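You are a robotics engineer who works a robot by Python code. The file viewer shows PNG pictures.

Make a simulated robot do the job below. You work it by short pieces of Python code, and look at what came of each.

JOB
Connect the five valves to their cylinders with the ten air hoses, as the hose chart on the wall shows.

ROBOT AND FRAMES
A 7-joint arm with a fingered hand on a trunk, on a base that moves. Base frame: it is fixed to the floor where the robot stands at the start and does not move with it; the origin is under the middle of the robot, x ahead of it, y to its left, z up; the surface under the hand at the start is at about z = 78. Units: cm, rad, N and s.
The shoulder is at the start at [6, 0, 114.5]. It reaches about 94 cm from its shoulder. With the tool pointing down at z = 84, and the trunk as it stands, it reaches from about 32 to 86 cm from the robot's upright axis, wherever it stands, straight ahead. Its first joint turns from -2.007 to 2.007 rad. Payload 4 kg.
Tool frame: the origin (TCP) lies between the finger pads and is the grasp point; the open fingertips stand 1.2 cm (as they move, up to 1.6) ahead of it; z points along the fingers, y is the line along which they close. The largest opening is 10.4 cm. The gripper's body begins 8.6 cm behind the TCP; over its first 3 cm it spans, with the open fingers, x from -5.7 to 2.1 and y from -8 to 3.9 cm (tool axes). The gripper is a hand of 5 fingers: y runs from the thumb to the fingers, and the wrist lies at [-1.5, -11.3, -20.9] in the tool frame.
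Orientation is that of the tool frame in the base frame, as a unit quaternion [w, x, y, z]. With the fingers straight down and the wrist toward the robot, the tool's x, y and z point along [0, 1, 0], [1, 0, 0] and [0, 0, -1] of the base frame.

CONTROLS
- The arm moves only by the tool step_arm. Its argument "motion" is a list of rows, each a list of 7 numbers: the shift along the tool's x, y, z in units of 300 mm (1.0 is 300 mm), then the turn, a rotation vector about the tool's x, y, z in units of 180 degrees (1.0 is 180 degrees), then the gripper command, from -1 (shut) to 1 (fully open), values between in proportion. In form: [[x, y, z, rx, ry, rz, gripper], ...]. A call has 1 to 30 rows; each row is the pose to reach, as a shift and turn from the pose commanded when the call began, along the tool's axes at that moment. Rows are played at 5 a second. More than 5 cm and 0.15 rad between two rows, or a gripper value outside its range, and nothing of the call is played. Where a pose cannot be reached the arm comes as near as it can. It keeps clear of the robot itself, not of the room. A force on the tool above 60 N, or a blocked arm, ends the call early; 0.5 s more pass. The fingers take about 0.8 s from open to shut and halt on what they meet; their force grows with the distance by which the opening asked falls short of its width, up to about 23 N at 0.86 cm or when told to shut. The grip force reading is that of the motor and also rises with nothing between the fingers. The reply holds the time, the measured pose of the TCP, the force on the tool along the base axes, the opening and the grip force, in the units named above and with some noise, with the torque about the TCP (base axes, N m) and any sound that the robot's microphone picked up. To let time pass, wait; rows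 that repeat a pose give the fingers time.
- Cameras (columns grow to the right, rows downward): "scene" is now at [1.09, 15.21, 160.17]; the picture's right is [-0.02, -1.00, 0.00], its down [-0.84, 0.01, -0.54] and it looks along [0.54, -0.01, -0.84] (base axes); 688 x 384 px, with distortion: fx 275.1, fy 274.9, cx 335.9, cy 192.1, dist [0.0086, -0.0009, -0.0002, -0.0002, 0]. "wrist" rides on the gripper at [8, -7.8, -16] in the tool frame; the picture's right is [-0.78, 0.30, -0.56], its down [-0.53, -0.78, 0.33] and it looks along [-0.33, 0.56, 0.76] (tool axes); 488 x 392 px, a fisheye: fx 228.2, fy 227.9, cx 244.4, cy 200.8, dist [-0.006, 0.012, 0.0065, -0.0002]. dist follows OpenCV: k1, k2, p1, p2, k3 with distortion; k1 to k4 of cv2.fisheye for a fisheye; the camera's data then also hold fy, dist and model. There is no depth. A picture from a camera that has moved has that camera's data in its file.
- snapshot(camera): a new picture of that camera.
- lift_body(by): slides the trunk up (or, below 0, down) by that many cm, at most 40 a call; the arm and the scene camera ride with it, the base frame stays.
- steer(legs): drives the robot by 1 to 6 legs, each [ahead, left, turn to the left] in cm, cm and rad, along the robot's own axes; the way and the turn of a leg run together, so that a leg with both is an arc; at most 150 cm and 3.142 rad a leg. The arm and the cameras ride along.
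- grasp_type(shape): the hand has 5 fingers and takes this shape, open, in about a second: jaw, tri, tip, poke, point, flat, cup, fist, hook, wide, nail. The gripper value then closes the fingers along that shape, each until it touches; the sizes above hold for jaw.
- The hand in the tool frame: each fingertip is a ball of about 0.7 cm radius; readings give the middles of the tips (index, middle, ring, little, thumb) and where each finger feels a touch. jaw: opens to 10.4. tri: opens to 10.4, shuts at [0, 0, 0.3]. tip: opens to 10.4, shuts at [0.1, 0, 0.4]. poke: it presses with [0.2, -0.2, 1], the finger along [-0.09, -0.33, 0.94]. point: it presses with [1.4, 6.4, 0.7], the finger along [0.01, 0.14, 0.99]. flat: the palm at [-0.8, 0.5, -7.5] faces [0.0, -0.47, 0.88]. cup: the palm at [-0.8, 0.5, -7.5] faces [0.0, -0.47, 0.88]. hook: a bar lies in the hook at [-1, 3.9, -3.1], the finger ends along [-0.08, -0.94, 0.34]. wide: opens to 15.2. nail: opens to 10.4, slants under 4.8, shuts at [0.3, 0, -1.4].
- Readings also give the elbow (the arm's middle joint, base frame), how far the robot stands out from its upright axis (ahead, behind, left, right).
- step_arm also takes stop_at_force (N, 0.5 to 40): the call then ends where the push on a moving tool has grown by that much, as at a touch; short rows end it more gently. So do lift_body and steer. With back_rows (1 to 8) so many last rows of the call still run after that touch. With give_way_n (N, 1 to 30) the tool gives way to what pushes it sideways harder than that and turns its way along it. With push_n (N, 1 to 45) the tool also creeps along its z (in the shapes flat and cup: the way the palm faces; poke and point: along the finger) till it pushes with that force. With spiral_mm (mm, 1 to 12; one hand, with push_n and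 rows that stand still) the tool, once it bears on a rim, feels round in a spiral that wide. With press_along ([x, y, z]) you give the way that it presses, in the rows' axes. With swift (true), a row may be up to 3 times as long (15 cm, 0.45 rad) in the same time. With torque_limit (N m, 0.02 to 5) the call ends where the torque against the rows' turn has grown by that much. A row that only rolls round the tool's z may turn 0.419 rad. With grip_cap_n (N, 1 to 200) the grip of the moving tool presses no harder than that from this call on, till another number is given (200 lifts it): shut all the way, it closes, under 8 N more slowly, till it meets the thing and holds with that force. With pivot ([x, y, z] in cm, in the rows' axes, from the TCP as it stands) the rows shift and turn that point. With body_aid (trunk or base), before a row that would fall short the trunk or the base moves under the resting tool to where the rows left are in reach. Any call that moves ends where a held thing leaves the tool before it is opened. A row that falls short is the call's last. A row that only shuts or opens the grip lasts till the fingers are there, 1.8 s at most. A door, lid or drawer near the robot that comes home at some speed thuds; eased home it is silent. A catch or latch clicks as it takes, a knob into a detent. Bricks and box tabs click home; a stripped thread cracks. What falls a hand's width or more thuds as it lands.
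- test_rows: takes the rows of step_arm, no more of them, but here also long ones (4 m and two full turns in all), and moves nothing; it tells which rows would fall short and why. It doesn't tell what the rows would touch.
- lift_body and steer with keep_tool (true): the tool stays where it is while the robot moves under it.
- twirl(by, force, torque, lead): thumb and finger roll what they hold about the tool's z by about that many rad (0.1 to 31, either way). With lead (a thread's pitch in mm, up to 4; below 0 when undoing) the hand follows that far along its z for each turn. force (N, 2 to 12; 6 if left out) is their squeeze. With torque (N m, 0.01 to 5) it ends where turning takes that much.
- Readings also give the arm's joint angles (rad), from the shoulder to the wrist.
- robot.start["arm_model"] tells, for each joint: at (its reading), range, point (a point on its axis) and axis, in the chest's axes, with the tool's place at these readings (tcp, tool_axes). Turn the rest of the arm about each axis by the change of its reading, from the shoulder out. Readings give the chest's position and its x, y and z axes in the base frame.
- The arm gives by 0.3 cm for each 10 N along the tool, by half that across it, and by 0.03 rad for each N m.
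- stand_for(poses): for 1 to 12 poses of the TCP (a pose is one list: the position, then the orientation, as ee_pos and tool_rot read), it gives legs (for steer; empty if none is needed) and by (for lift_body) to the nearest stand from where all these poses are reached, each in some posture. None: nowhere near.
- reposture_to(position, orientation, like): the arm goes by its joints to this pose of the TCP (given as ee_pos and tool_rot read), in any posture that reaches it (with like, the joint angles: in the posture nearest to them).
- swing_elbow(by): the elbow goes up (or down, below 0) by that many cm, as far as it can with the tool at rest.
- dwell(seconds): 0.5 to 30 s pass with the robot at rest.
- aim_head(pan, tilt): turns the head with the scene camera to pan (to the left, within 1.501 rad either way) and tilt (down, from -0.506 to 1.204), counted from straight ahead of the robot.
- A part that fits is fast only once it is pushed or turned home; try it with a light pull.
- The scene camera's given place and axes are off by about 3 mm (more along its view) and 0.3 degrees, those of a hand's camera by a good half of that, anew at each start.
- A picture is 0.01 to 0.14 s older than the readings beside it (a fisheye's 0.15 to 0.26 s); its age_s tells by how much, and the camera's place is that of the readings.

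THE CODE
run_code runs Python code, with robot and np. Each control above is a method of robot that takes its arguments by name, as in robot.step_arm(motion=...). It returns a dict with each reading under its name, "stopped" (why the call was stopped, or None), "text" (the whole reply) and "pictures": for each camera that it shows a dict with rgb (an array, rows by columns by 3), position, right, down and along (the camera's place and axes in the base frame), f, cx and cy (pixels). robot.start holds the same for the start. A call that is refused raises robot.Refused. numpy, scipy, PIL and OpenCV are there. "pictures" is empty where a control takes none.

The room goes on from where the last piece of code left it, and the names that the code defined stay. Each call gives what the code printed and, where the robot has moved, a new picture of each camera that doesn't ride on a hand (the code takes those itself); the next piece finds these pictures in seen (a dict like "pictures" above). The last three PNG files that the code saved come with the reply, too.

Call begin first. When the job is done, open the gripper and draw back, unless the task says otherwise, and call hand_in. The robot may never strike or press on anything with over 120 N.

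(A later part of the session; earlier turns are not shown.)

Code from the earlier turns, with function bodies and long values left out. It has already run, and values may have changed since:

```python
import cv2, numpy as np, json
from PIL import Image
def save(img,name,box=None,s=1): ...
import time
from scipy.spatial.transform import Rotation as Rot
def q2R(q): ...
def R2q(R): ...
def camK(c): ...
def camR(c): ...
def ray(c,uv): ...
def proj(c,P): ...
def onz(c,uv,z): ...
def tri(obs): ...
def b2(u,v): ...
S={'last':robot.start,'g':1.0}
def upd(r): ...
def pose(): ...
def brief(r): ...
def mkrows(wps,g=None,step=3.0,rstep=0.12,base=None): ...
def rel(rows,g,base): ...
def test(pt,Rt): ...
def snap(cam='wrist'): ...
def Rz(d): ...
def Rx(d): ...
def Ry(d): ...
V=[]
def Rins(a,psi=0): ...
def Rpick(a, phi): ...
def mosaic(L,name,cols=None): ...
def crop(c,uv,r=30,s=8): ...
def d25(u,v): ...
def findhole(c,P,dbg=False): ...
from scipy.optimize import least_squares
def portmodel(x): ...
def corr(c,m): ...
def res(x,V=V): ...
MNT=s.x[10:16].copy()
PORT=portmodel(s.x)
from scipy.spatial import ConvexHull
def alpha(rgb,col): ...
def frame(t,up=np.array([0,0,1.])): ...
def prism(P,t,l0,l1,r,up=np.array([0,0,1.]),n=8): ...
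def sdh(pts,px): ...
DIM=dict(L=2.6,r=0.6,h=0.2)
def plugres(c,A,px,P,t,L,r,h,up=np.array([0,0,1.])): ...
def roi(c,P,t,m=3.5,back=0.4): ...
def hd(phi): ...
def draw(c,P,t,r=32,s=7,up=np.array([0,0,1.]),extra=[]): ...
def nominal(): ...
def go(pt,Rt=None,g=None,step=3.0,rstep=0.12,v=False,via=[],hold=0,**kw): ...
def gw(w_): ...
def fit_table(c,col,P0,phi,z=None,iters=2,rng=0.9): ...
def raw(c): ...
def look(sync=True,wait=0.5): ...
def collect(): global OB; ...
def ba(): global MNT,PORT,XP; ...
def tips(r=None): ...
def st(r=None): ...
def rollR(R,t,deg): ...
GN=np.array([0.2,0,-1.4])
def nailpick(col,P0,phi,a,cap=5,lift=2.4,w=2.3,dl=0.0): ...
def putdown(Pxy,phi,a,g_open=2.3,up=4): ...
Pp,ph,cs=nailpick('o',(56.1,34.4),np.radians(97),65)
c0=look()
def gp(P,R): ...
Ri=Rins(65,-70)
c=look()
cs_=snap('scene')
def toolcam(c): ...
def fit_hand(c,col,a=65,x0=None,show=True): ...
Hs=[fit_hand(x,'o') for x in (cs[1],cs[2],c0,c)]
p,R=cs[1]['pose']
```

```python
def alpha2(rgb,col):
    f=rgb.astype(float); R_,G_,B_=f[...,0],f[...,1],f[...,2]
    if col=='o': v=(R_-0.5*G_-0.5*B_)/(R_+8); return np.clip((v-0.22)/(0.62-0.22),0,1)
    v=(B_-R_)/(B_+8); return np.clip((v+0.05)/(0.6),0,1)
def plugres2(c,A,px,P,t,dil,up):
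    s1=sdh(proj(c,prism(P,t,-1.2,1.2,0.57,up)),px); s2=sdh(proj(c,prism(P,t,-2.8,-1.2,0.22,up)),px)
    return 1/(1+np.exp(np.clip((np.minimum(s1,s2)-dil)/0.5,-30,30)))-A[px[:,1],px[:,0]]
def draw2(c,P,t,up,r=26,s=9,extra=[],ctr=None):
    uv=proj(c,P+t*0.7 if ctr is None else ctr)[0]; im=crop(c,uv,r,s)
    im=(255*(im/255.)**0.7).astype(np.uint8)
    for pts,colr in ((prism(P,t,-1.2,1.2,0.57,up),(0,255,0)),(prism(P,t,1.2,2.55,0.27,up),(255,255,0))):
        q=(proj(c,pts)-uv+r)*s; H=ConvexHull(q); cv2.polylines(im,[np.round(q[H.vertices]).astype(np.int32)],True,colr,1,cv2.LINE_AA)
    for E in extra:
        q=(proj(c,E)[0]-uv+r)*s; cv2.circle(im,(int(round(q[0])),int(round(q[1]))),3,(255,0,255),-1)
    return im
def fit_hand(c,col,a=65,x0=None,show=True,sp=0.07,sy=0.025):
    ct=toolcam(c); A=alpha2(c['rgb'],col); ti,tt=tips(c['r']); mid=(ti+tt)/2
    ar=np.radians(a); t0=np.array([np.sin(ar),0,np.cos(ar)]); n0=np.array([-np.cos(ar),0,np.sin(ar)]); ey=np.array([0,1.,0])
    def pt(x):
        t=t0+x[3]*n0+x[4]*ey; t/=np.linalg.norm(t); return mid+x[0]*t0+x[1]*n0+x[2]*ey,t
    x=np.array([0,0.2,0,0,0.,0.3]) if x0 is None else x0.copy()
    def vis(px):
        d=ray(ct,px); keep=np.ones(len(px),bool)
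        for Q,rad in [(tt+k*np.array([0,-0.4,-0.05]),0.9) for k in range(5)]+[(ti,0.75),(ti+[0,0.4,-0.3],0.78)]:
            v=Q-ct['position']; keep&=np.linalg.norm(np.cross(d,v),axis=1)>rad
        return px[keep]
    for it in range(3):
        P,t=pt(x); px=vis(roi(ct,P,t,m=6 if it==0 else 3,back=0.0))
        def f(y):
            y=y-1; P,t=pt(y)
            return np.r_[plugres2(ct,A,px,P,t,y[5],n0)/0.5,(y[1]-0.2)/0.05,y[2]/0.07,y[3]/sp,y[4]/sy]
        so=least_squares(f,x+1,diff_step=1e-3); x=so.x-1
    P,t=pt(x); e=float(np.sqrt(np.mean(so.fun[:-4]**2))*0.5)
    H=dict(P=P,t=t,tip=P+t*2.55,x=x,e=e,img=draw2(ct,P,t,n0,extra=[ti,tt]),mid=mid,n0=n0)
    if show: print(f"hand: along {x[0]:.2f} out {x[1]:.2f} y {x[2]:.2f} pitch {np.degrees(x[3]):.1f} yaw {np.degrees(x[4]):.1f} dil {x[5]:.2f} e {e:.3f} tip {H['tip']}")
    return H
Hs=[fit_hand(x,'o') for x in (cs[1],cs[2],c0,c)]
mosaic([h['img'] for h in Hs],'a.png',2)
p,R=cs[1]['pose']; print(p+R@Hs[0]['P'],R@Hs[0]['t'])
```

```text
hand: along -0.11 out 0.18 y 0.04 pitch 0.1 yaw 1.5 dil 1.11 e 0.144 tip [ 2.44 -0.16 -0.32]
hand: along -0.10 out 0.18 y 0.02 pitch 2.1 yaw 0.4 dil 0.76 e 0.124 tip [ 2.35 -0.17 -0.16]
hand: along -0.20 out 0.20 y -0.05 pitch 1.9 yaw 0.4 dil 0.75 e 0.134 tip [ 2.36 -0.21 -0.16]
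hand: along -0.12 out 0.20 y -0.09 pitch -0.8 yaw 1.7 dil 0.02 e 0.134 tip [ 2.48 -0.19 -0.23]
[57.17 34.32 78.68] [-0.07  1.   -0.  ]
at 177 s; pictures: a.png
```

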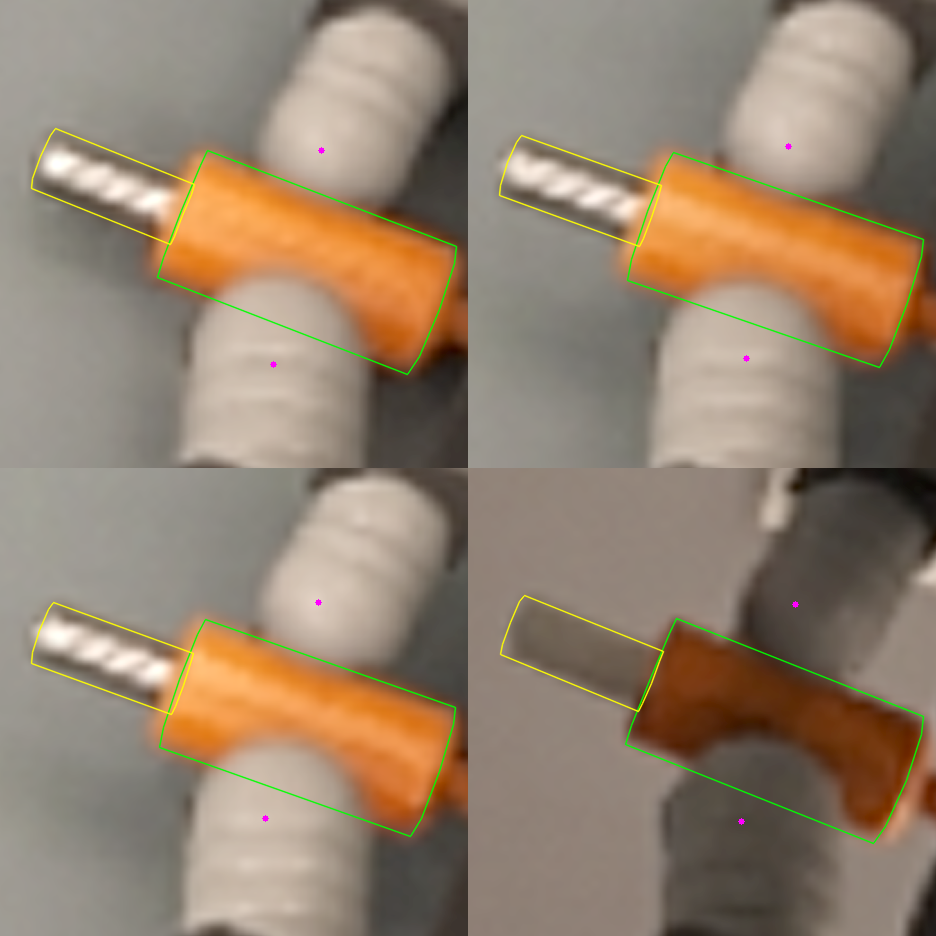

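```python
def Ralign(H,psi,a=65,lean=(0,0)):
    R=Rins(a,psi); v=R@H['t']; d=np.array([lean[0],lean[1],-1.]); d/=np.linalg.norm(d)
    ax=np.cross(v,d); return Rot.from_rotvec(ax/max(np.linalg.norm(ax),1e-9)*np.arcsin(np.linalg.norm(ax))).as_matrix()@R
def portimg(c,k,H,r=34,s=8):
    p,R=c['pose']; P=p+R@H['P']; t=R@H['t']
    im=draw2(c,P,t,R@H['n0'],r=r,s=s,extra=[PORT[k]],ctr=(P+PORT[k])/2)
    return im
H=Hs[-1]; k='5B'; Ri=Ralign(H,-70)
r=go(PORT[k]+[0,0,4]-Ri@H['tip'],Ri,step=1.5,v=True)
c=look(); H=fit_hand(c,'o'); Ri=Ralign(H,-70); L=[H['img']]
r=go(PORT[k]+[0,0,0.8]-Ri@H['tip'],Ri,step=0.7,stop_at_force=4,v=True)
c=look(); H=fit_hand(c,'o'); print(st()); print(c['pose'][0]+c['pose'][1]@H['tip']-PORT[k])
save(c['rgb'],'b.png',None,2); mosaic(L+[portimg(c,k,H)],'a.png')
```

```text
t=180 pos=[73.34 12.13 90.51] F=[ 0.3  0.5 -0.9] w=0.55 gf=4.7
hand: along -0.11 out 0.20 y -0.10 pitch -0.8 yaw 2.0 dil -0.04 e 0.160 tip [ 2.49 -0.19 -0.23]
t=182 pos=[73.23 12.34 87.34] F=[-0.3  0.  -0.4] w=0.55 gf=4.7
hand: along -0.14 out 0.20 y -0.09 pitch 0.1 yaw 1.2 dil -0.11 e 0.135 tip [ 2.45 -0.22 -0.2 ]
z idx 87.46 th 87.72 tips [ 0.42  0.93 -1.35] [ 0.28 -1.29 -1.47] touch [[0.26, 0.4, -1.28], None, None, None, [0.22, -0.81, -1.31]] w 0.55 gf 4.7 F [0.32, -0.32, -0.26]
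[-0.13 -0.06  0.79]
at 183 s; pictures: scene, b.png, a.png
```

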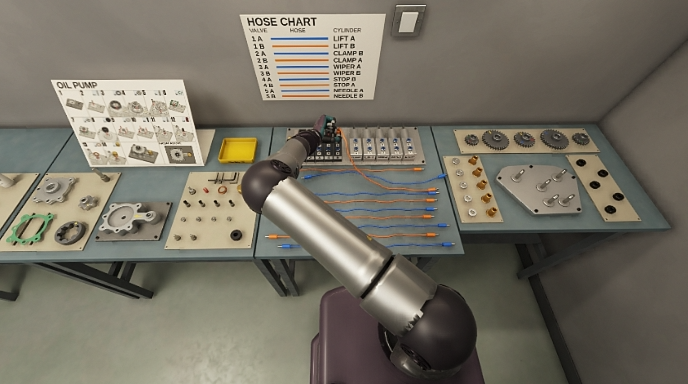

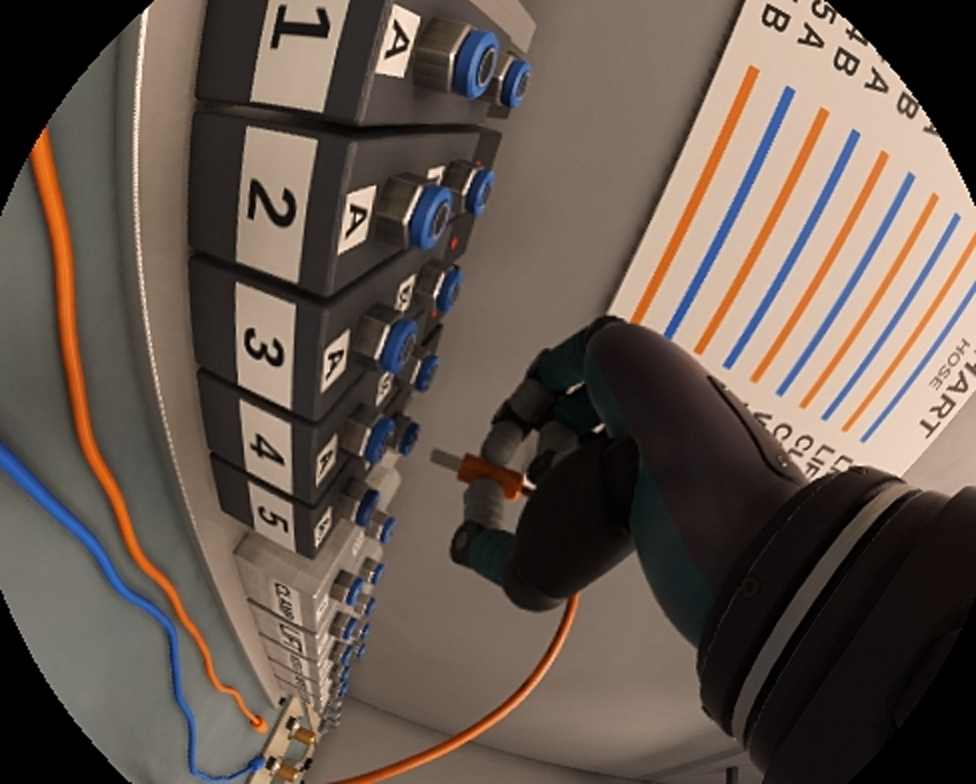

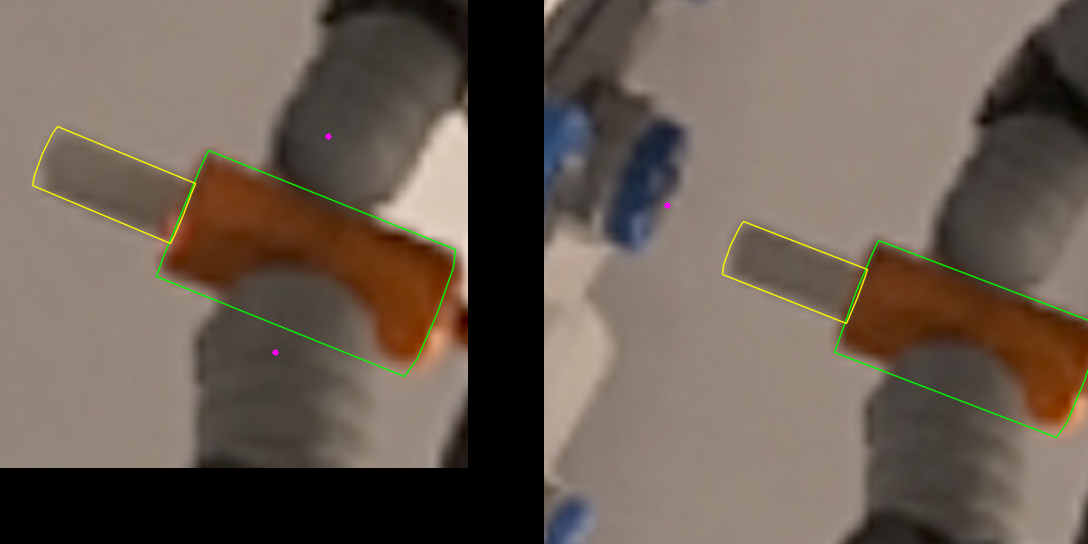

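```python
COL=dict(r=0.62,h=0.3,dz=0.0)
def colpts(P,r,h,dz=0):
    an=(np.arange(12)+.5)*2*np.pi/12; ring=np.c_[np.cos(an),np.sin(an),0*an]*r
    return np.r_[P+ring+[0,0,dz],P+ring+[0,0,dz-h]]
def alphab(rgb):
    f=rgb.astype(float); v=(f[...,2]-f[...,0])/(f[...,2]+15); return np.clip((v+0.0)/0.4,0,1)
def colroi(c,ks,m=3):
    out={}
    for k in ks:
        d=PORT[k]-c['position']; 
        if np.linalg.norm(d)>30 or d@c['along']/np.linalg.norm(d)<0.55: continue
        pts=proj(c,colpts(PORT[k],COL['r'],COL['h'],COL['dz']))
        lo=np.floor(pts.min(0)-m-1).astype(int); hi=np.ceil(pts.max(0)+m+1).astype(int)
        if lo.min()<0 or hi[0]>487 or hi[1]>391: continue
        yy,xx=np.mgrid[lo[1]:hi[1]+1,lo[0]:hi[0]+1]; px=np.c_[xx.ravel(),yy.ravel()]
        sd=sdh(pts,px); sin=sdh(proj(c,colpts(PORT[k],0.42,0.01,COL['dz'])),px)
        px=px[(sd<m)&(sin>0.8)]
        if len(px)>20: out[k]=px
    # drop pixels near other collars
    for k in list(out):
        for j in PORT:
            if j!=k and np.linalg.norm(PORT[j]-c['position'])<40 and (PORT[j]-c['position'])@c['along']>2 and len(out[k]) and np.linalg.norm(proj(c,PORT[j])-proj(c,PORT[k]))<45:
                out[k]=out[k][sdh(proj(c,colpts(PORT[j],0.8,1.2)),out[k])>1.5]
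        if len(out[k])<25: del out[k]
    return out
def colres(c,A,RO,r,h,dz,dil):
    return np.concatenate([1/(1+np.exp(np.clip((sdh(proj(c,colpts(PORT[k],r,h,dz)),px)-dil)/0.5,-30,30)))-A[px[:,1],px[:,0]] for k,px in RO.items()])
def shiftcam(c,x,piv):
    d=dict(c); Q=Rot.from_rotvec(x[3:6]).as_matrix(); d['position']=piv+Q@(c['position']-piv)+x[:3]
    for k in('right','down','along'): d[k]=Q@c[k]
    if 'pose' in c: p,R=c['pose']; d['pose']=(piv+Q@(p-piv)+x[:3],Q@R)
    return d
def register(c,ks,free=False,show=True):
    A=alphab(c['rgb']); piv=c['pose'][0] if 'pose' in c else c['position']; x=np.r_[np.zeros(6),0.3,COL['r'],COL['h'],COL['dz']]
    sc=np.array([.1,.1,.1,.004,.004,.004,1,.1,.1,.1])
    for it in range(2):
        RO=colroi(shiftcam(c,x,piv),ks,4 if it==0 else 2.5)
        RO={k:px for k,px in RO.items() if A[px[:,1],px[:,0]].mean()>0.12}
        if not RO: print('no collars'); return c
        def f(y):
            y=(y-10)*sc
            return np.r_[colres(shiftcam(c,y,piv),A,RO,y[7],y[8],y[9],y[6])/0.6,y[:3]/0.08,y[3:6]/0.003,(y[7:]-[COL['r'],COL['h'],COL['dz']])/(np.array([.1,.1,.001]) if free else 0.001)]
        so=least_squares(f,x/sc+10,diff_step=1e-3,loss='soft_l1',f_scale=0.7,max_nfev=15); x=(so.x-10)*sc
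    d=shiftcam(c,x,piv); d['reg']=x; d['RO']=list(RO)
    if show: print('reg',x[:3],(x[3:6]*1000).round(1),x[6:],len(RO),'e',round(float(np.std(so.fun[:-9])*0.6),3))
    return d
def drawcols(c,ks,box,s=4):
    x0,y0,x1,y1=box; im=cv2.warpAffine(c['rgb'],np.array([[s,0,-s*x0],[0,s,-s*y0]],float),((x1-x0)*s,(y1-y0)*s),flags=cv2.INTER_CUBIC)
    for k in ks:
        q=(proj(c,colpts(PORT[k],COL['r'],COL['h'],COL['dz']))-[x0,y0])*s; H_=ConvexHull(q); cv2.polylines(im,[np.round(q[H_.vertices]).astype(np.int32)],True,(255,255,0),1,cv2.LINE_AA)
    return im
t0=time.time()
for i in (0,2,3,4,5): register(corr(V[i],MNT),list(PORT),free=True)
d=register(c,list(PORT),free=True); print(time.time()-t0)
COL['r'],COL['h']=d['reg'][7:9]
mosaic([drawcols(c,d['RO'],(160,10,280,330),3),drawcols(d,d['RO'],(160,10,280,330),3)],'a.png')
```

```text
reg [-0.02 -0.02  0.18] [0.3 0.5 0.5] [-0.1   0.65  0.19 -0.  ] 8 e 0.1
reg [-0.06 -0.07  0.06] [ 6.3 -0.6  0.5] [-0.41  0.79  0.07 -0.  ] 11 e 0.149
reg [0.05 0.07 0.19] [-0.9  4.6  0. ] [ 0.38  0.72  0.07 -0.  ] 11 e 0.173
reg [ 0.02 -0.01  0.1 ] [-1.8  1.6  0.2] [ 0.27  0.69  0.08 -0.  ] 14 e 0.175
reg [ 0.12 -0.04  0.05] [-0.9  1.   0.9] [-1.6   0.86  0.29 -0.  ] 10 e 0.124
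reg [ 0.01 -0.16  0.06] [-0.6  2.  -0.4] [-1.08  0.75  0.39 -0.  ] 14 e 0.13
6.122148752212524
at 183 s; pictures: a.png
```

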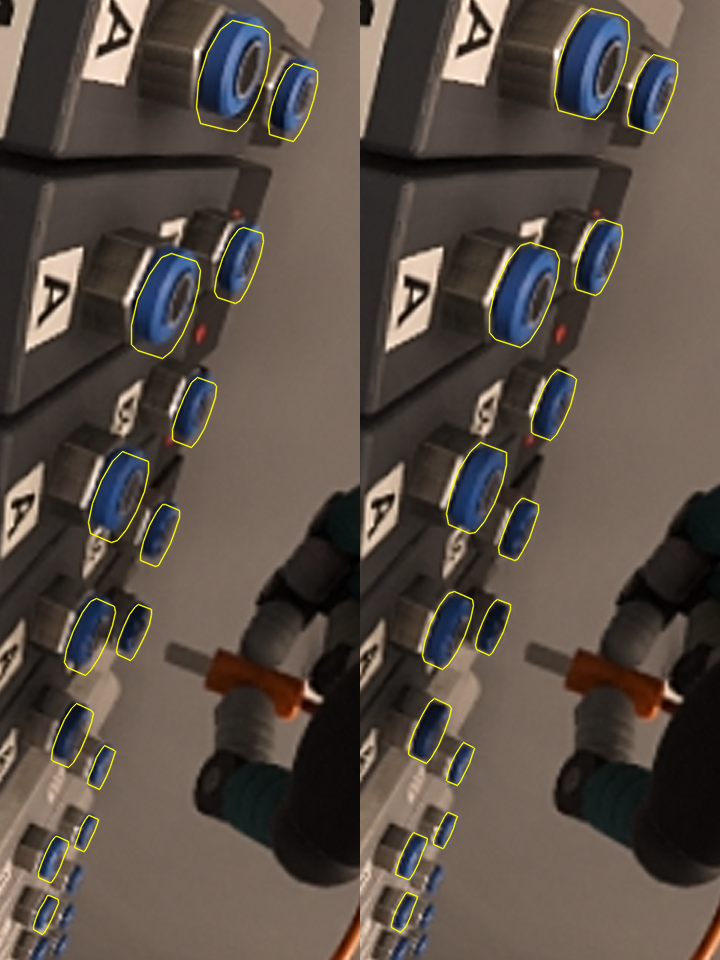

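```python
COL.update(r=0.69,h=0.34)
DONE={}
def openports(): return [k for k in PORT if k not in DONE]
def measure(k,col,a=65,show=True,wait=0.5):
    c=look(sync=False,wait=wait); H=fit_hand(c,col,a,show=show); d=register(c,[j for j in openports()],show=show)
    p,R=d['pose']; off=p+R@H['tip']-PORT[k]; t=R@H['t']
    if show: print('tip-port',off,'axis',t, 'F',c['r']['mean force'])
    return d,H,off
def nudge(dp,**kw):
    p,R=S['cmd']; return go(p+np.array(dp),R,**kw)
d,H,off=measure(k,'o')
nudge(-off+[0,0,0.3],step=0.5)
d,H,off=measure(k,'o'); L=[portimg(d,k,H)]
nudge(-off*[1,1,0])
for i in range(4):
    r=nudge([0,0,-0.25],step=0.125,stop_at_force=2.5)
    d,H,off=measure(k,'o'); L.append(portimg(d,k,H))
    if r['stopped']: break
mosaic(L,'a.png',3)
```

```text
hand: along -0.13 out 0.20 y -0.10 pitch 0.1 yaw 1.2 dil -0.08 e 0.133 tip [ 2.45 -0.22 -0.2 ]
reg [ 0.03 -0.17  0.08] [-0.1  2.3 -2. ] [-0.4   0.69  0.34 -0.  ] 14 e 0.135
tip-port [-0.1  -0.24  0.88] axis [-0.01 -0.02 -1.  ] F [0.46, -0.1, 0.32]
hand: along -0.13 out 0.21 y -0.09 pitch 0.2 yaw 1.0 dil -0.09 e 0.137 tip [ 2.45 -0.23 -0.19]
reg [ 0.01 -0.19  0.08] [ 0.2  2.  -1.3] [-0.47  0.69  0.34 -0.  ] 13 e 0.145
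tip-port [0.08 0.04 0.29] axis [-0.01 -0.02 -1.  ] F [-0.2, 0.01, -0.41]
hand: along -0.14 out 0.21 y -0.10 pitch 0.1 yaw 0.9 dil -0.09 e 0.131 tip [ 2.45 -0.24 -0.2 ]
reg [ 0.08 -0.03  0.02] [-0.2  1.5 -0.2] [-0.43  0.69  0.34 -0.  ] 13 e 0.137
tip-port [-0.04 -0.05  0.02] axis [-0.02 -0.02 -1.  ] F [-0.07, -0.08, -0.27]
hand: along -0.16 out 0.21 y -0.10 pitch 1.2 yaw 0.7 dil -0.06 e 0.144 tip [ 2.4  -0.25 -0.16]
reg [ 0.1  -0.02  0.05] [ 0.6  0.6 -0.2] [-0.5   0.69  0.34 -0.  ] 13 e 0.148
tip-port [-0.05 -0.01 -0.19] axis [-0.01 -0.04 -1.  ] F [0.23, 0.29, 1.47]
hand: along -0.14 out 0.22 y -0.15 pitch 2.2 yaw 0.1 dil -0.04 e 0.158 tip [ 2.34 -0.24 -0.19]
reg [-0.03 -0.09  0.09] [0.4 1.1 0.3] [-0.49  0.69  0.34 -0.  ] 12 e 0.146
tip-port [-0.03  0.03 -0.3 ] axis [-0.02 -0.06 -1.  ] F [0.38, 0.26, 2.68]
hand: along -0.16 out 0.22 y -0.14 pitch 2.8 yaw -0.1 dil -0.08 e 0.150 tip [ 2.3  -0.24 -0.18]
reg [ 0.06 -0.09  0.19] [-1.8  0.2 -0.2] [-0.57  0.69  0.34 -0.  ] 12 e 0.146
tip-port [-0.02  0.01 -0.52] axis [-0.02 -0.07 -1.  ] F [0.33, 0.22, 2.74]
at 190 s; pictures: scene, a.png
```

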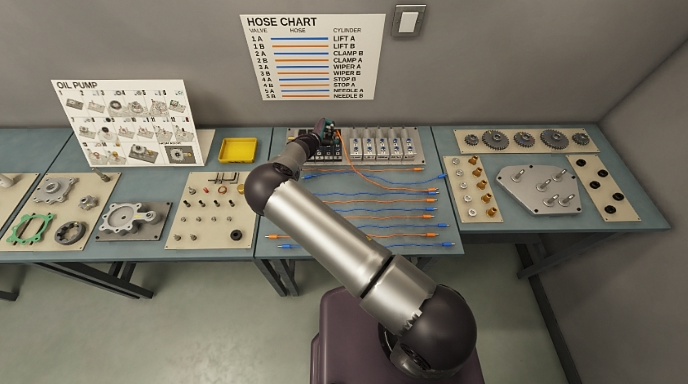

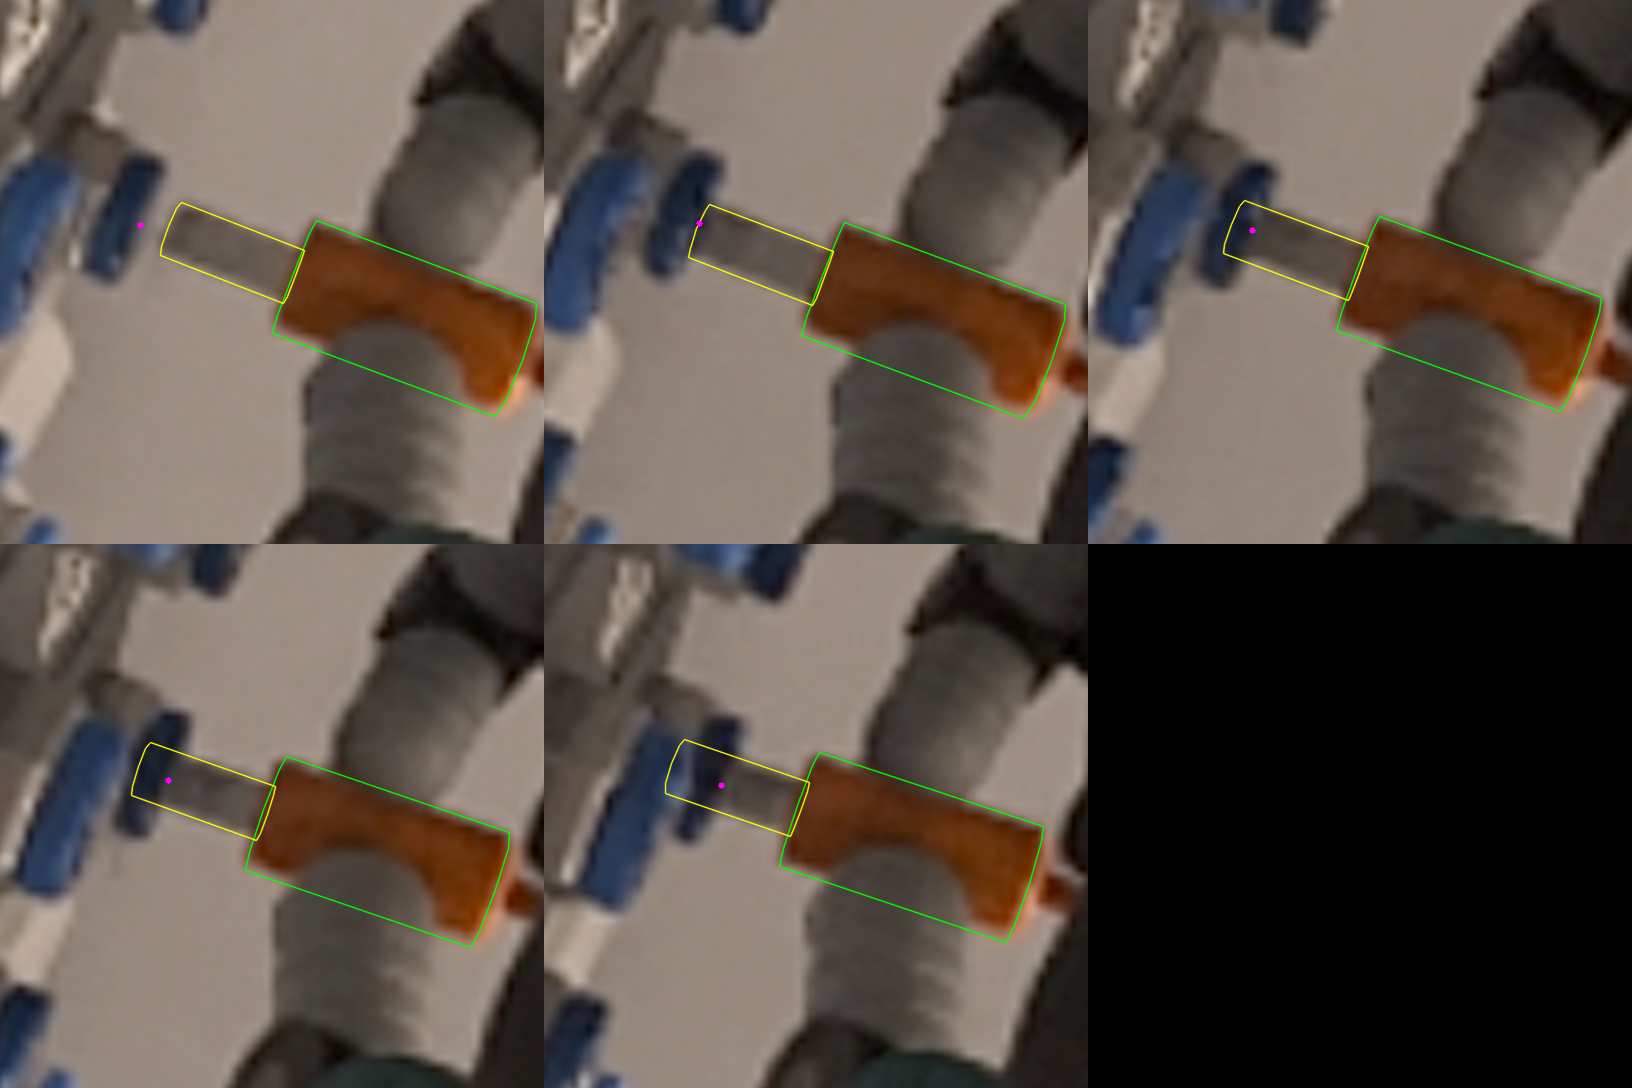

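```python
def snd(r): 
    return [l for l in r['text'].split('\n') if not any(l.startswith(x) for x in('t:','ee_pos','tool_rot','wrist_force','mean force','moment','width','gripper_force','shape','fingertips','touch','joint','elbow','trunk','robot x','stands','chest','head pan','at '))]
nudge([-0.03,-0.12,0]); L=[]
for i in range(6):
    r=nudge([0,0,-0.25],step=0.125,stop_at_force=8); print(snd(r))
    d,H,off=measure(k,'o'); L.append(portimg(d,k,H,s=6)); print(st())
    if r['stopped'] or d['r']['mean force'][2]>9 or snd(r): break
mosaic(L,'a.png',3)
```

```text
[]
hand: along -0.20 out 0.22 y -0.14 pitch 1.5 yaw 0.8 dil -0.09 e 0.160 tip [ 2.29 -0.2  -0.25]
reg [ 0.08 -0.03  0.02] [-0.3  0.3  0.4] [-0.47  0.69  0.34 -0.  ] 12 e 0.137
tip-port [ 0.02 -0.05 -0.65] axis [-0.01 -0.05 -1.  ] F [0.73, 0.88, 5.92]
z idx 85.83 th 86.21 tips [ 0.38  0.95 -1.35] [ 0.19 -1.15 -1.65] touch [[0.37, 0.37, -1.18], None, None, None, [0.14, -0.76, -1.3]] w 0.55 gf 10.1 F [0.73, 0.88, 5.92]
[]
hand: along -0.26 out 0.20 y -0.08 pitch -6.2 yaw -2.7 dil -0.18 e 0.149 tip [ 2.41 -0.33 -0.59]
reg [-0.02 -0.2   0.14] [-0.8  1.9 -0. ] [-0.47  0.69  0.34 -0.  ] 11 e 0.129
tip-port [-0.18  0.27 -0.67] axis [-0.11  0.06 -0.99] F [2.24, 0.57, 8.56]
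z idx 85.56 th 86.00 tips [ 0.45  0.89 -1.32] [ 0.19 -1.15 -1.65] touch [[0.6, 0.38, -1.02], None, None, None, [0.2, -0.71, -1.3]] w 0.53 gf 10.7 F [2.24, 0.57, 8.56]
[]
hand: along -0.59 out 0.20 y -0.06 pitch -8.5 yaw -1.0 dil -0.23 e 0.176 tip [ 2.24 -0.25 -0.73]
reg [-0.01 -0.14  0.05] [-0.1  2.7 -0.3] [-0.41  0.69  0.34 -0.  ] 10 e 0.116
tip-port [-0.14  0.4  -0.68] axis [-0.09  0.11 -0.99] F [1.38, 0.56, 8.68]
z idx 85.38 th 85.57 tips [ 0.45  0.89 -1.32] [ 0.38 -1.19 -1.46] touch [[0.69, 0.47, -1.05], None, None, None, [0.3, -0.77, -1.2]] w 0.51 gf 9.9 F [1.38, 0.56, 8.68]
[]
hand: along -0.81 out 0.20 y -0.09 pitch -5.2 yaw -1.8 dil -0.59 e 0.186 tip [ 1.99 -0.32 -0.69]
reg [ 0.06 -0.14  0.06] [-0.7  2.5 -0.6] [-0.38  0.69  0.34 -0.  ] 8 e 0.123
tip-port [-0.18  0.21 -0.76] axis [-0.09  0.05 -0.99] F [0.86, 0.68, 8.4]
z idx 84.99 th 85.18 tips [ 0.45  0.89 -1.32] [ 0.38 -1.19 -1.46] touch [[0.56, 0.38, -1.07], None, None, None, [0.32, -0.69, -1.28]] w 0.51 gf 9.9 F [0.86, 0.68, 8.4]
[]
hand: along -0.97 out 0.19 y -0.05 pitch 1.9 yaw 2.3 dil -1.13 e 0.177 tip [ 1.74 -0.16 -0.46]
reg [ 0.03 -0.07  0.12] [-0.9  2.7  0.9] [-0.41  0.69  0.34 -0.  ] 8 e 0.123
tip-port [ 0.07  0.01 -0.89] axis [ 0.02 -0.04 -1.  ] F [-0.38, 0.46, 8.98]
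z idx 84.88 th 85.10 tips [ 0.48  0.77 -1.3 ] [ 0.38 -1.19 -1.46] touch [[0.42, 0.36, -0.99], None, None, None, [0.29, -0.74, -1.14]] w 0.49 gf 10.4 F [-0.38, 0.46, 8.98]
[]
hand: along -0.97 out 0.20 y -0.05 pitch 1.2 yaw 2.3 dil -1.22 e 0.176 tip [ 1.76 -0.16 -0.49]
reg [ 0.1  -0.16 -0.05] [ 0.3  1.3 -0.7] [-0.33  0.69  0.34 -0.  ] 7 e 0.116
tip-port [ 0.04  0.05 -0.98] axis [ 0.02 -0.03 -1.  ] F [-0.24, -0.28, 13.08]
z idx 84.63 th 84.85 tips [ 0.48  0.77 -1.3 ] [ 0.38 -1.19 -1.46] touch [[0.38, 0.42, -0.91], None, None, None, [0.23, -0.71, -1.21]] w 0.49 gf 10.3 F [-0.24, -0.28, 13.08]
at 198 s; pictures: scene, a.png
```

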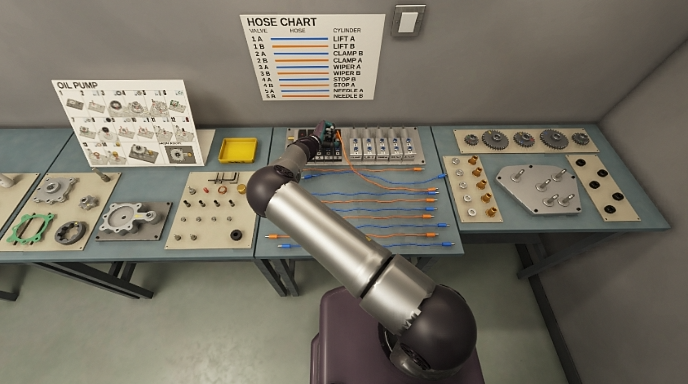

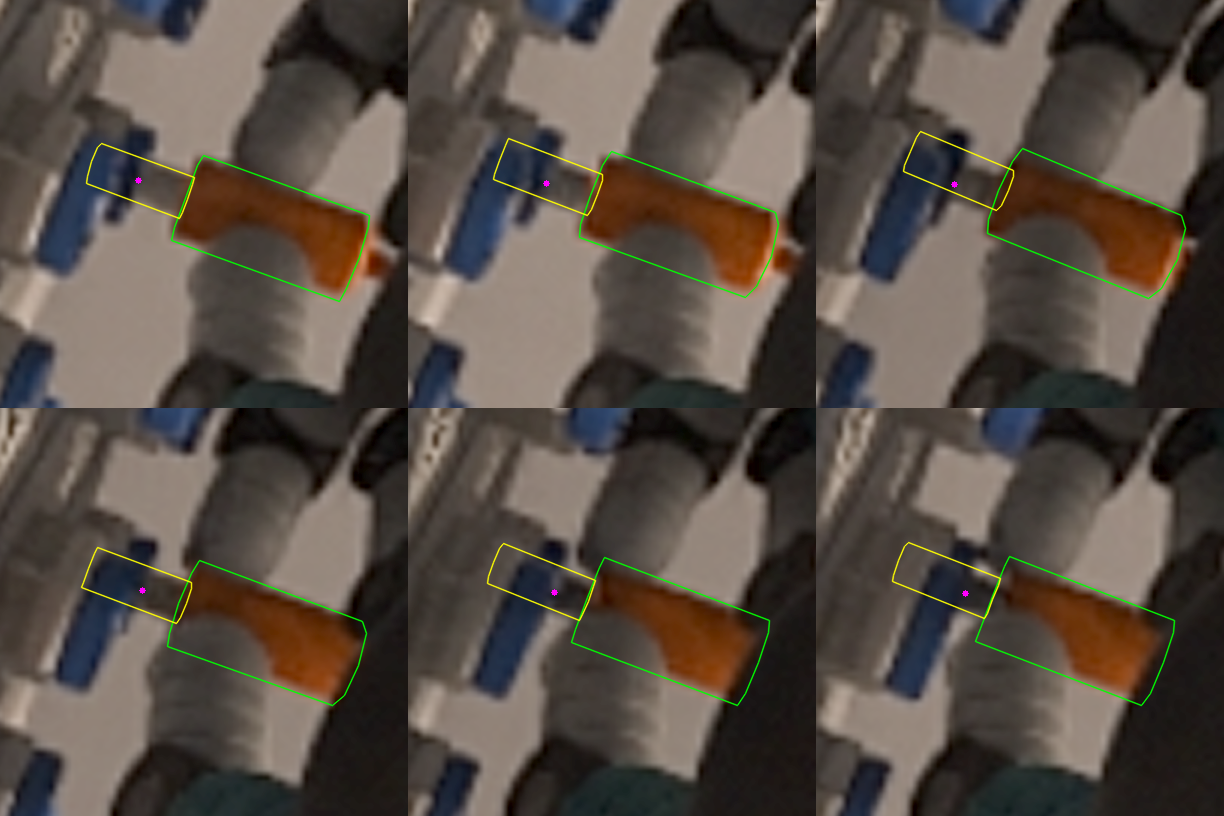

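```python
nudge([0,0,0.25],step=0.25)
p,R=S['cmd']; r=go(p,R,g=gw(1.9),hold=3); print(st(),snd(r))
r=nudge([0,0,1.5],step=0.5); 
c=look(sync=False); d=register(c,[j for j in openports()]); print(st())
p,R=d['pose']; i_,t_=tips(); print('mid-port',p+R@(i_+t_)/2-PORT[k])
im=draw2(d,PORT[k]+[0,0,2.55-0.7],np.array([0,0,-1.]),np.array([1,0,0.]),r=36,s=9,extra=[PORT[k]])
Image.fromarray(im).save('a.png'); save(c['rgb'],'b.png',None,2)
```

```text
z idx 85.06 th 85.18 tips [ 0.2   1.73 -1.27] [ 0.29 -1.81 -1.48] touch None w 1.93 gf 0.1 F [-0.12, 0.3, 0.36] []
reg [ 0.05 -0.12  0.02] [-0.6  0.8 -0. ] [-0.48  0.69  0.34 -0.  ] 12 e 0.141
z idx 86.27 th 86.42 tips [ 0.2   1.73 -1.27] [ 0.27 -1.7  -1.5 ] touch None w 1.93 gf 0.0 F [-0.11, -0.14, -0.13]
mid-port [0.18 0.25 2.04]
at 204 s; pictures: scene, a.png, b.png
```

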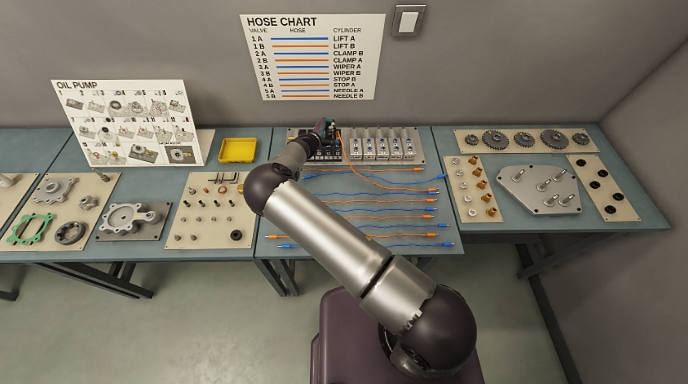

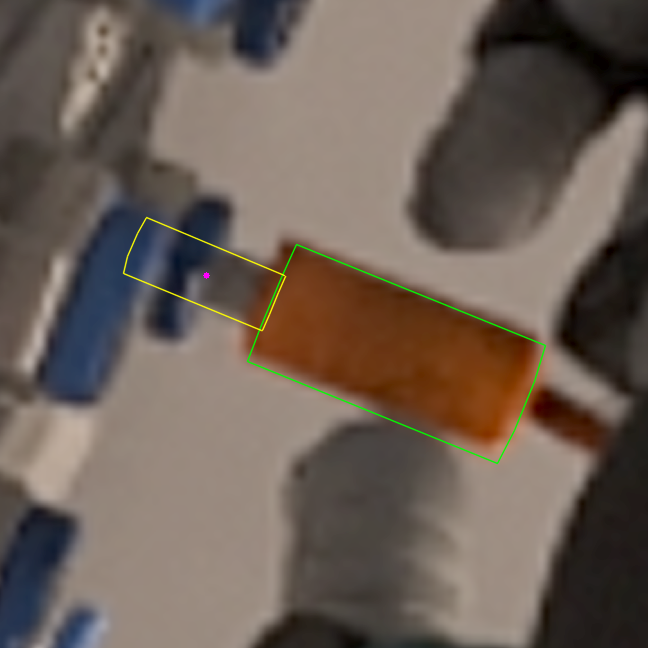

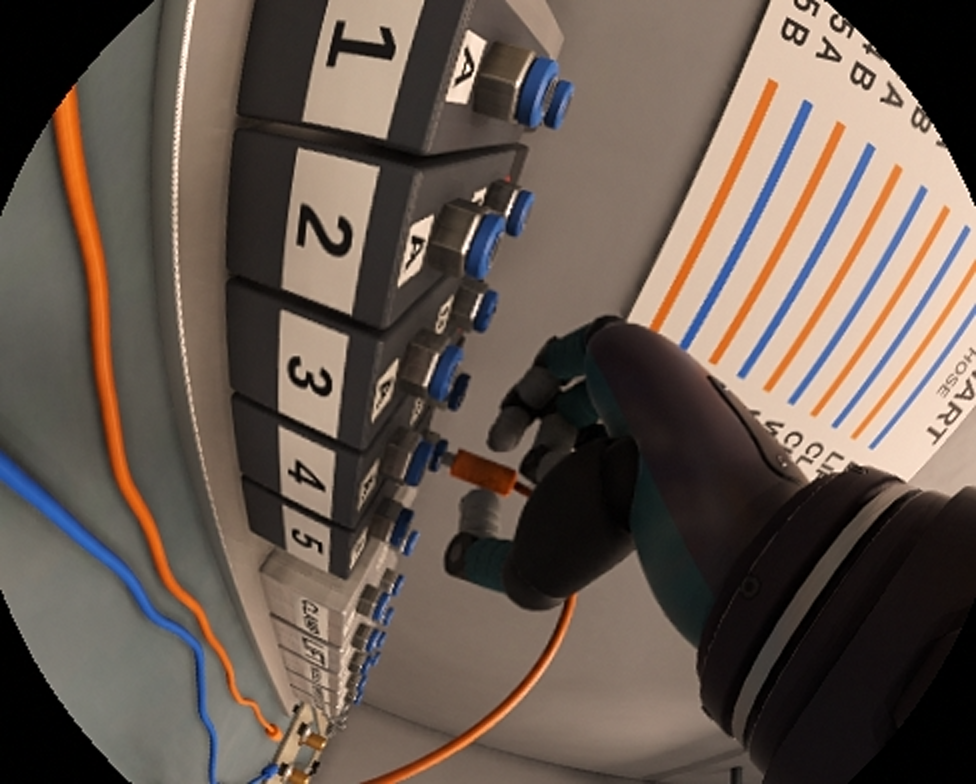

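```python
def depth(d,k,col,show=True):
    # fit upright plug in port: returns insertion depth
    A=alpha2(d['rgb'],col); ti,tt=tips(d['r']); p,R=d['pose']; t=np.array([0,0,-1.])
    def vis(px):
        dd=ray(d,px); keep=np.ones(len(px),bool)
        for Q,rad in [(tt+j*np.array([0,-0.4,-0.05]),0.9) for j in range(5)]+[(ti,0.75),(ti+[0,0.4,-0.3],0.78)]:
            keep&=np.linalg.norm(np.cross(dd,p+R@Q-d['position']),axis=1)>rad
        return px[keep]
    px=vis(roi(d,PORT[k]+[0,0,1.6],t,m=6,back=0.3)); best=[]
    for dep in np.arange(0.3,1.6,0.02):
        best.append((np.mean(plugres2(d,A,px,PORT[k]+[0,0,2.55-dep],t,0.0,np.array([1,0,0.]))**2),dep))
    e,dep=min(best)
    if show: print('depth',round(dep,2),'e',round(e**.5,3))
    return dep
print(depth(d,k,'o'))
nudge(np.array([0,0,2.15])-(p+R@(i_+t_)/2-PORT[k]),step=0.3)
p,R=S['cmd']; r=go(p,R,g=-1,hold=5,grip_cap_n=200); print(st(),snd(r))
L=[]
for i in range(7):
    r=nudge([0,0,-0.25],step=0.125,stop_at_force=15); print(snd(r))
    c=look(sync=False); d=register(c,openports(),show=False); dep=depth(d,k,'o'); print(st())
    L.append(draw2(d,PORT[k]+[0,0,2.55-dep],np.array([0,0,-1.]),np.array([1,0,0.]),r=32,s=6,extra=[PORT[k]]))
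    if r['stopped'] or d['r']['mean force'][2]>20 or snd(r): break
mosaic(L,'a.png',4)
```

```text
depth 0.8 e 0.119
0.8000000000000005
z idx 86.30 th 86.50 tips [ 0.33  0.84 -1.45] [ 0.26 -1.02 -1.62] touch [[0.41, 0.46, -1.25], None, None, None, [0.15, -0.63, -1.46]] w 0.58 gf 22.6 F [1.05, 0.12, 0.33] []
[]
depth 0.8 e 0.151
z idx 86.26 th 86.45 tips [ 0.33  0.84 -1.45] [ 0.26 -1.02 -1.62] touch [[0.47, 0.58, -1.34], None, None, None, [0.21, -0.76, -1.52]] w 0.58 gf 23.2 F [1.23, 0.25, 3.54]
[]
depth 0.8 e 0.141
z idx 86.21 th 86.43 tips [ 0.33  0.84 -1.45] [ 0.24 -1.08 -1.66] touch [[0.38, 0.56, -1.27], None, None, None, [0.06, -0.67, -1.51]] w 0.58 gf 22.9 F [2.12, 0.31, 7.03]
[]
depth 0.86 e 0.152
z idx 86.07 th 86.29 tips [ 0.33  0.84 -1.45] [ 0.24 -1.08 -1.66] touch [[0.5, 0.54, -1.14], None, None, None, [0.08, -0.67, -1.47]] w 0.59 gf 22.9 F [4.06, 0.21, 10.63]
['heard: snap']
depth 1.26 e 0.199
z idx 85.74 th 86.03 tips [ 0.37  0.9  -1.39] [ 0.24 -1.08 -1.66] touch [[0.45, 0.5, -1.21], None, None, None, [0.13, -0.72, -1.51]] w 0.58 gf 22.7 F [4.52, 0.11, 9.04]
at 212 s; pictures: scene, a.png
```

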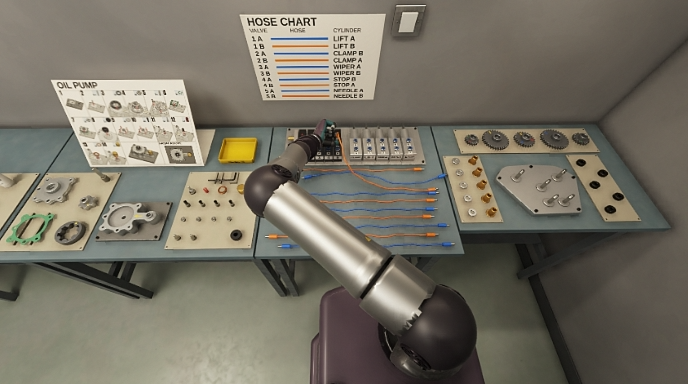

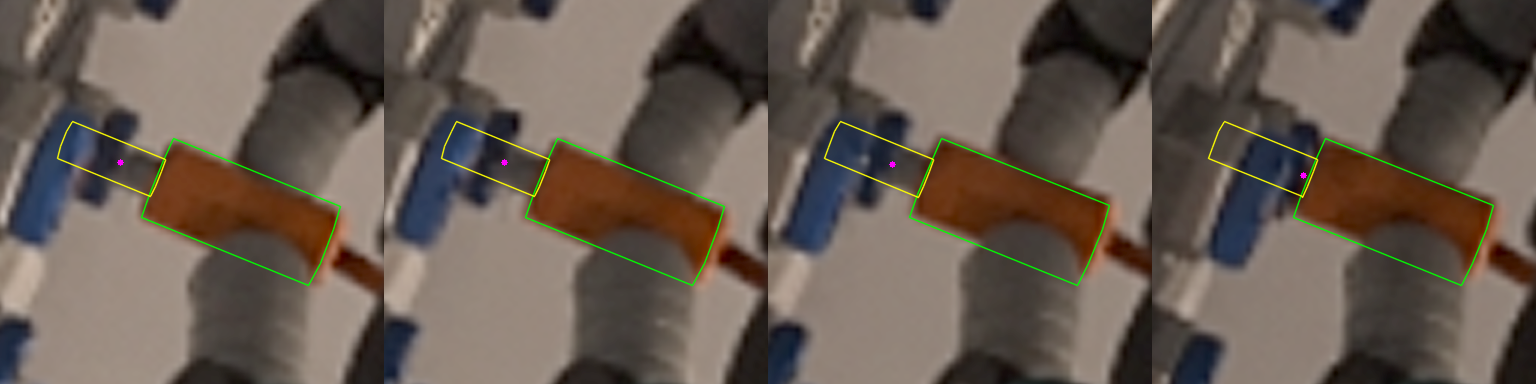

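```python
def F(wait=0.5):
    r=upd(robot.dwell(seconds=wait)); return np.array(r['mean force'])
r=nudge([0,0,-0.15],step=0.15); print(F(),snd(r))
r=nudge([0,0,0.7],step=0.2); print(F(),snd(r))
for i in range(4):
    r=nudge([0,0,0.2],step=0.2); f=F(); print(f,snd(r))
    if f[2]<-4.5: break
c=look(sync=False); d=register(c,openports(),show=False); dep=depth(d,k,'o')
nudge([0,0,-0.35],step=0.2); print(F())
p,R=S['cmd']; r=go(p,R,g=gw(2.0),hold=3); print(snd(r))
back=-hd(np.radians(-70))
nudge(back*1.5+[0,0,0.3],step=0.5); nudge(back*3+[0,0,2],step=1.0)
c=look(sync=False); d=register(c,openports(),show=False); dep=depth(d,k,'o')
Image.fromarray(draw2(d,PORT[k]+[0,0,2.55-dep],np.array([0,0,-1.]),np.array([1,0,0.]),r=32,s=8,extra=[PORT[k]])).save('a.png')
DONE['5B']='o'
save(c['rgb'],'b.png',None,2); save(snap('scene')['rgb'],'c.png',(230,90,470,270),5)
```

```text
[ 2.23 -0.1  10.32] []
[ 4.02  0.37 -0.08] []
[4.2  0.47 0.  ] []
[3.29 0.41 0.  ] []
[ 3.73  0.82 -1.78] []
[ 3.88  0.52 -6.07] []
depth 1.2 e 0.3
[3.88 0.42 0.17]
[]
depth 1.2 e 0.211
at 224 s; pictures: scene, a.png, b.png, c.png
```

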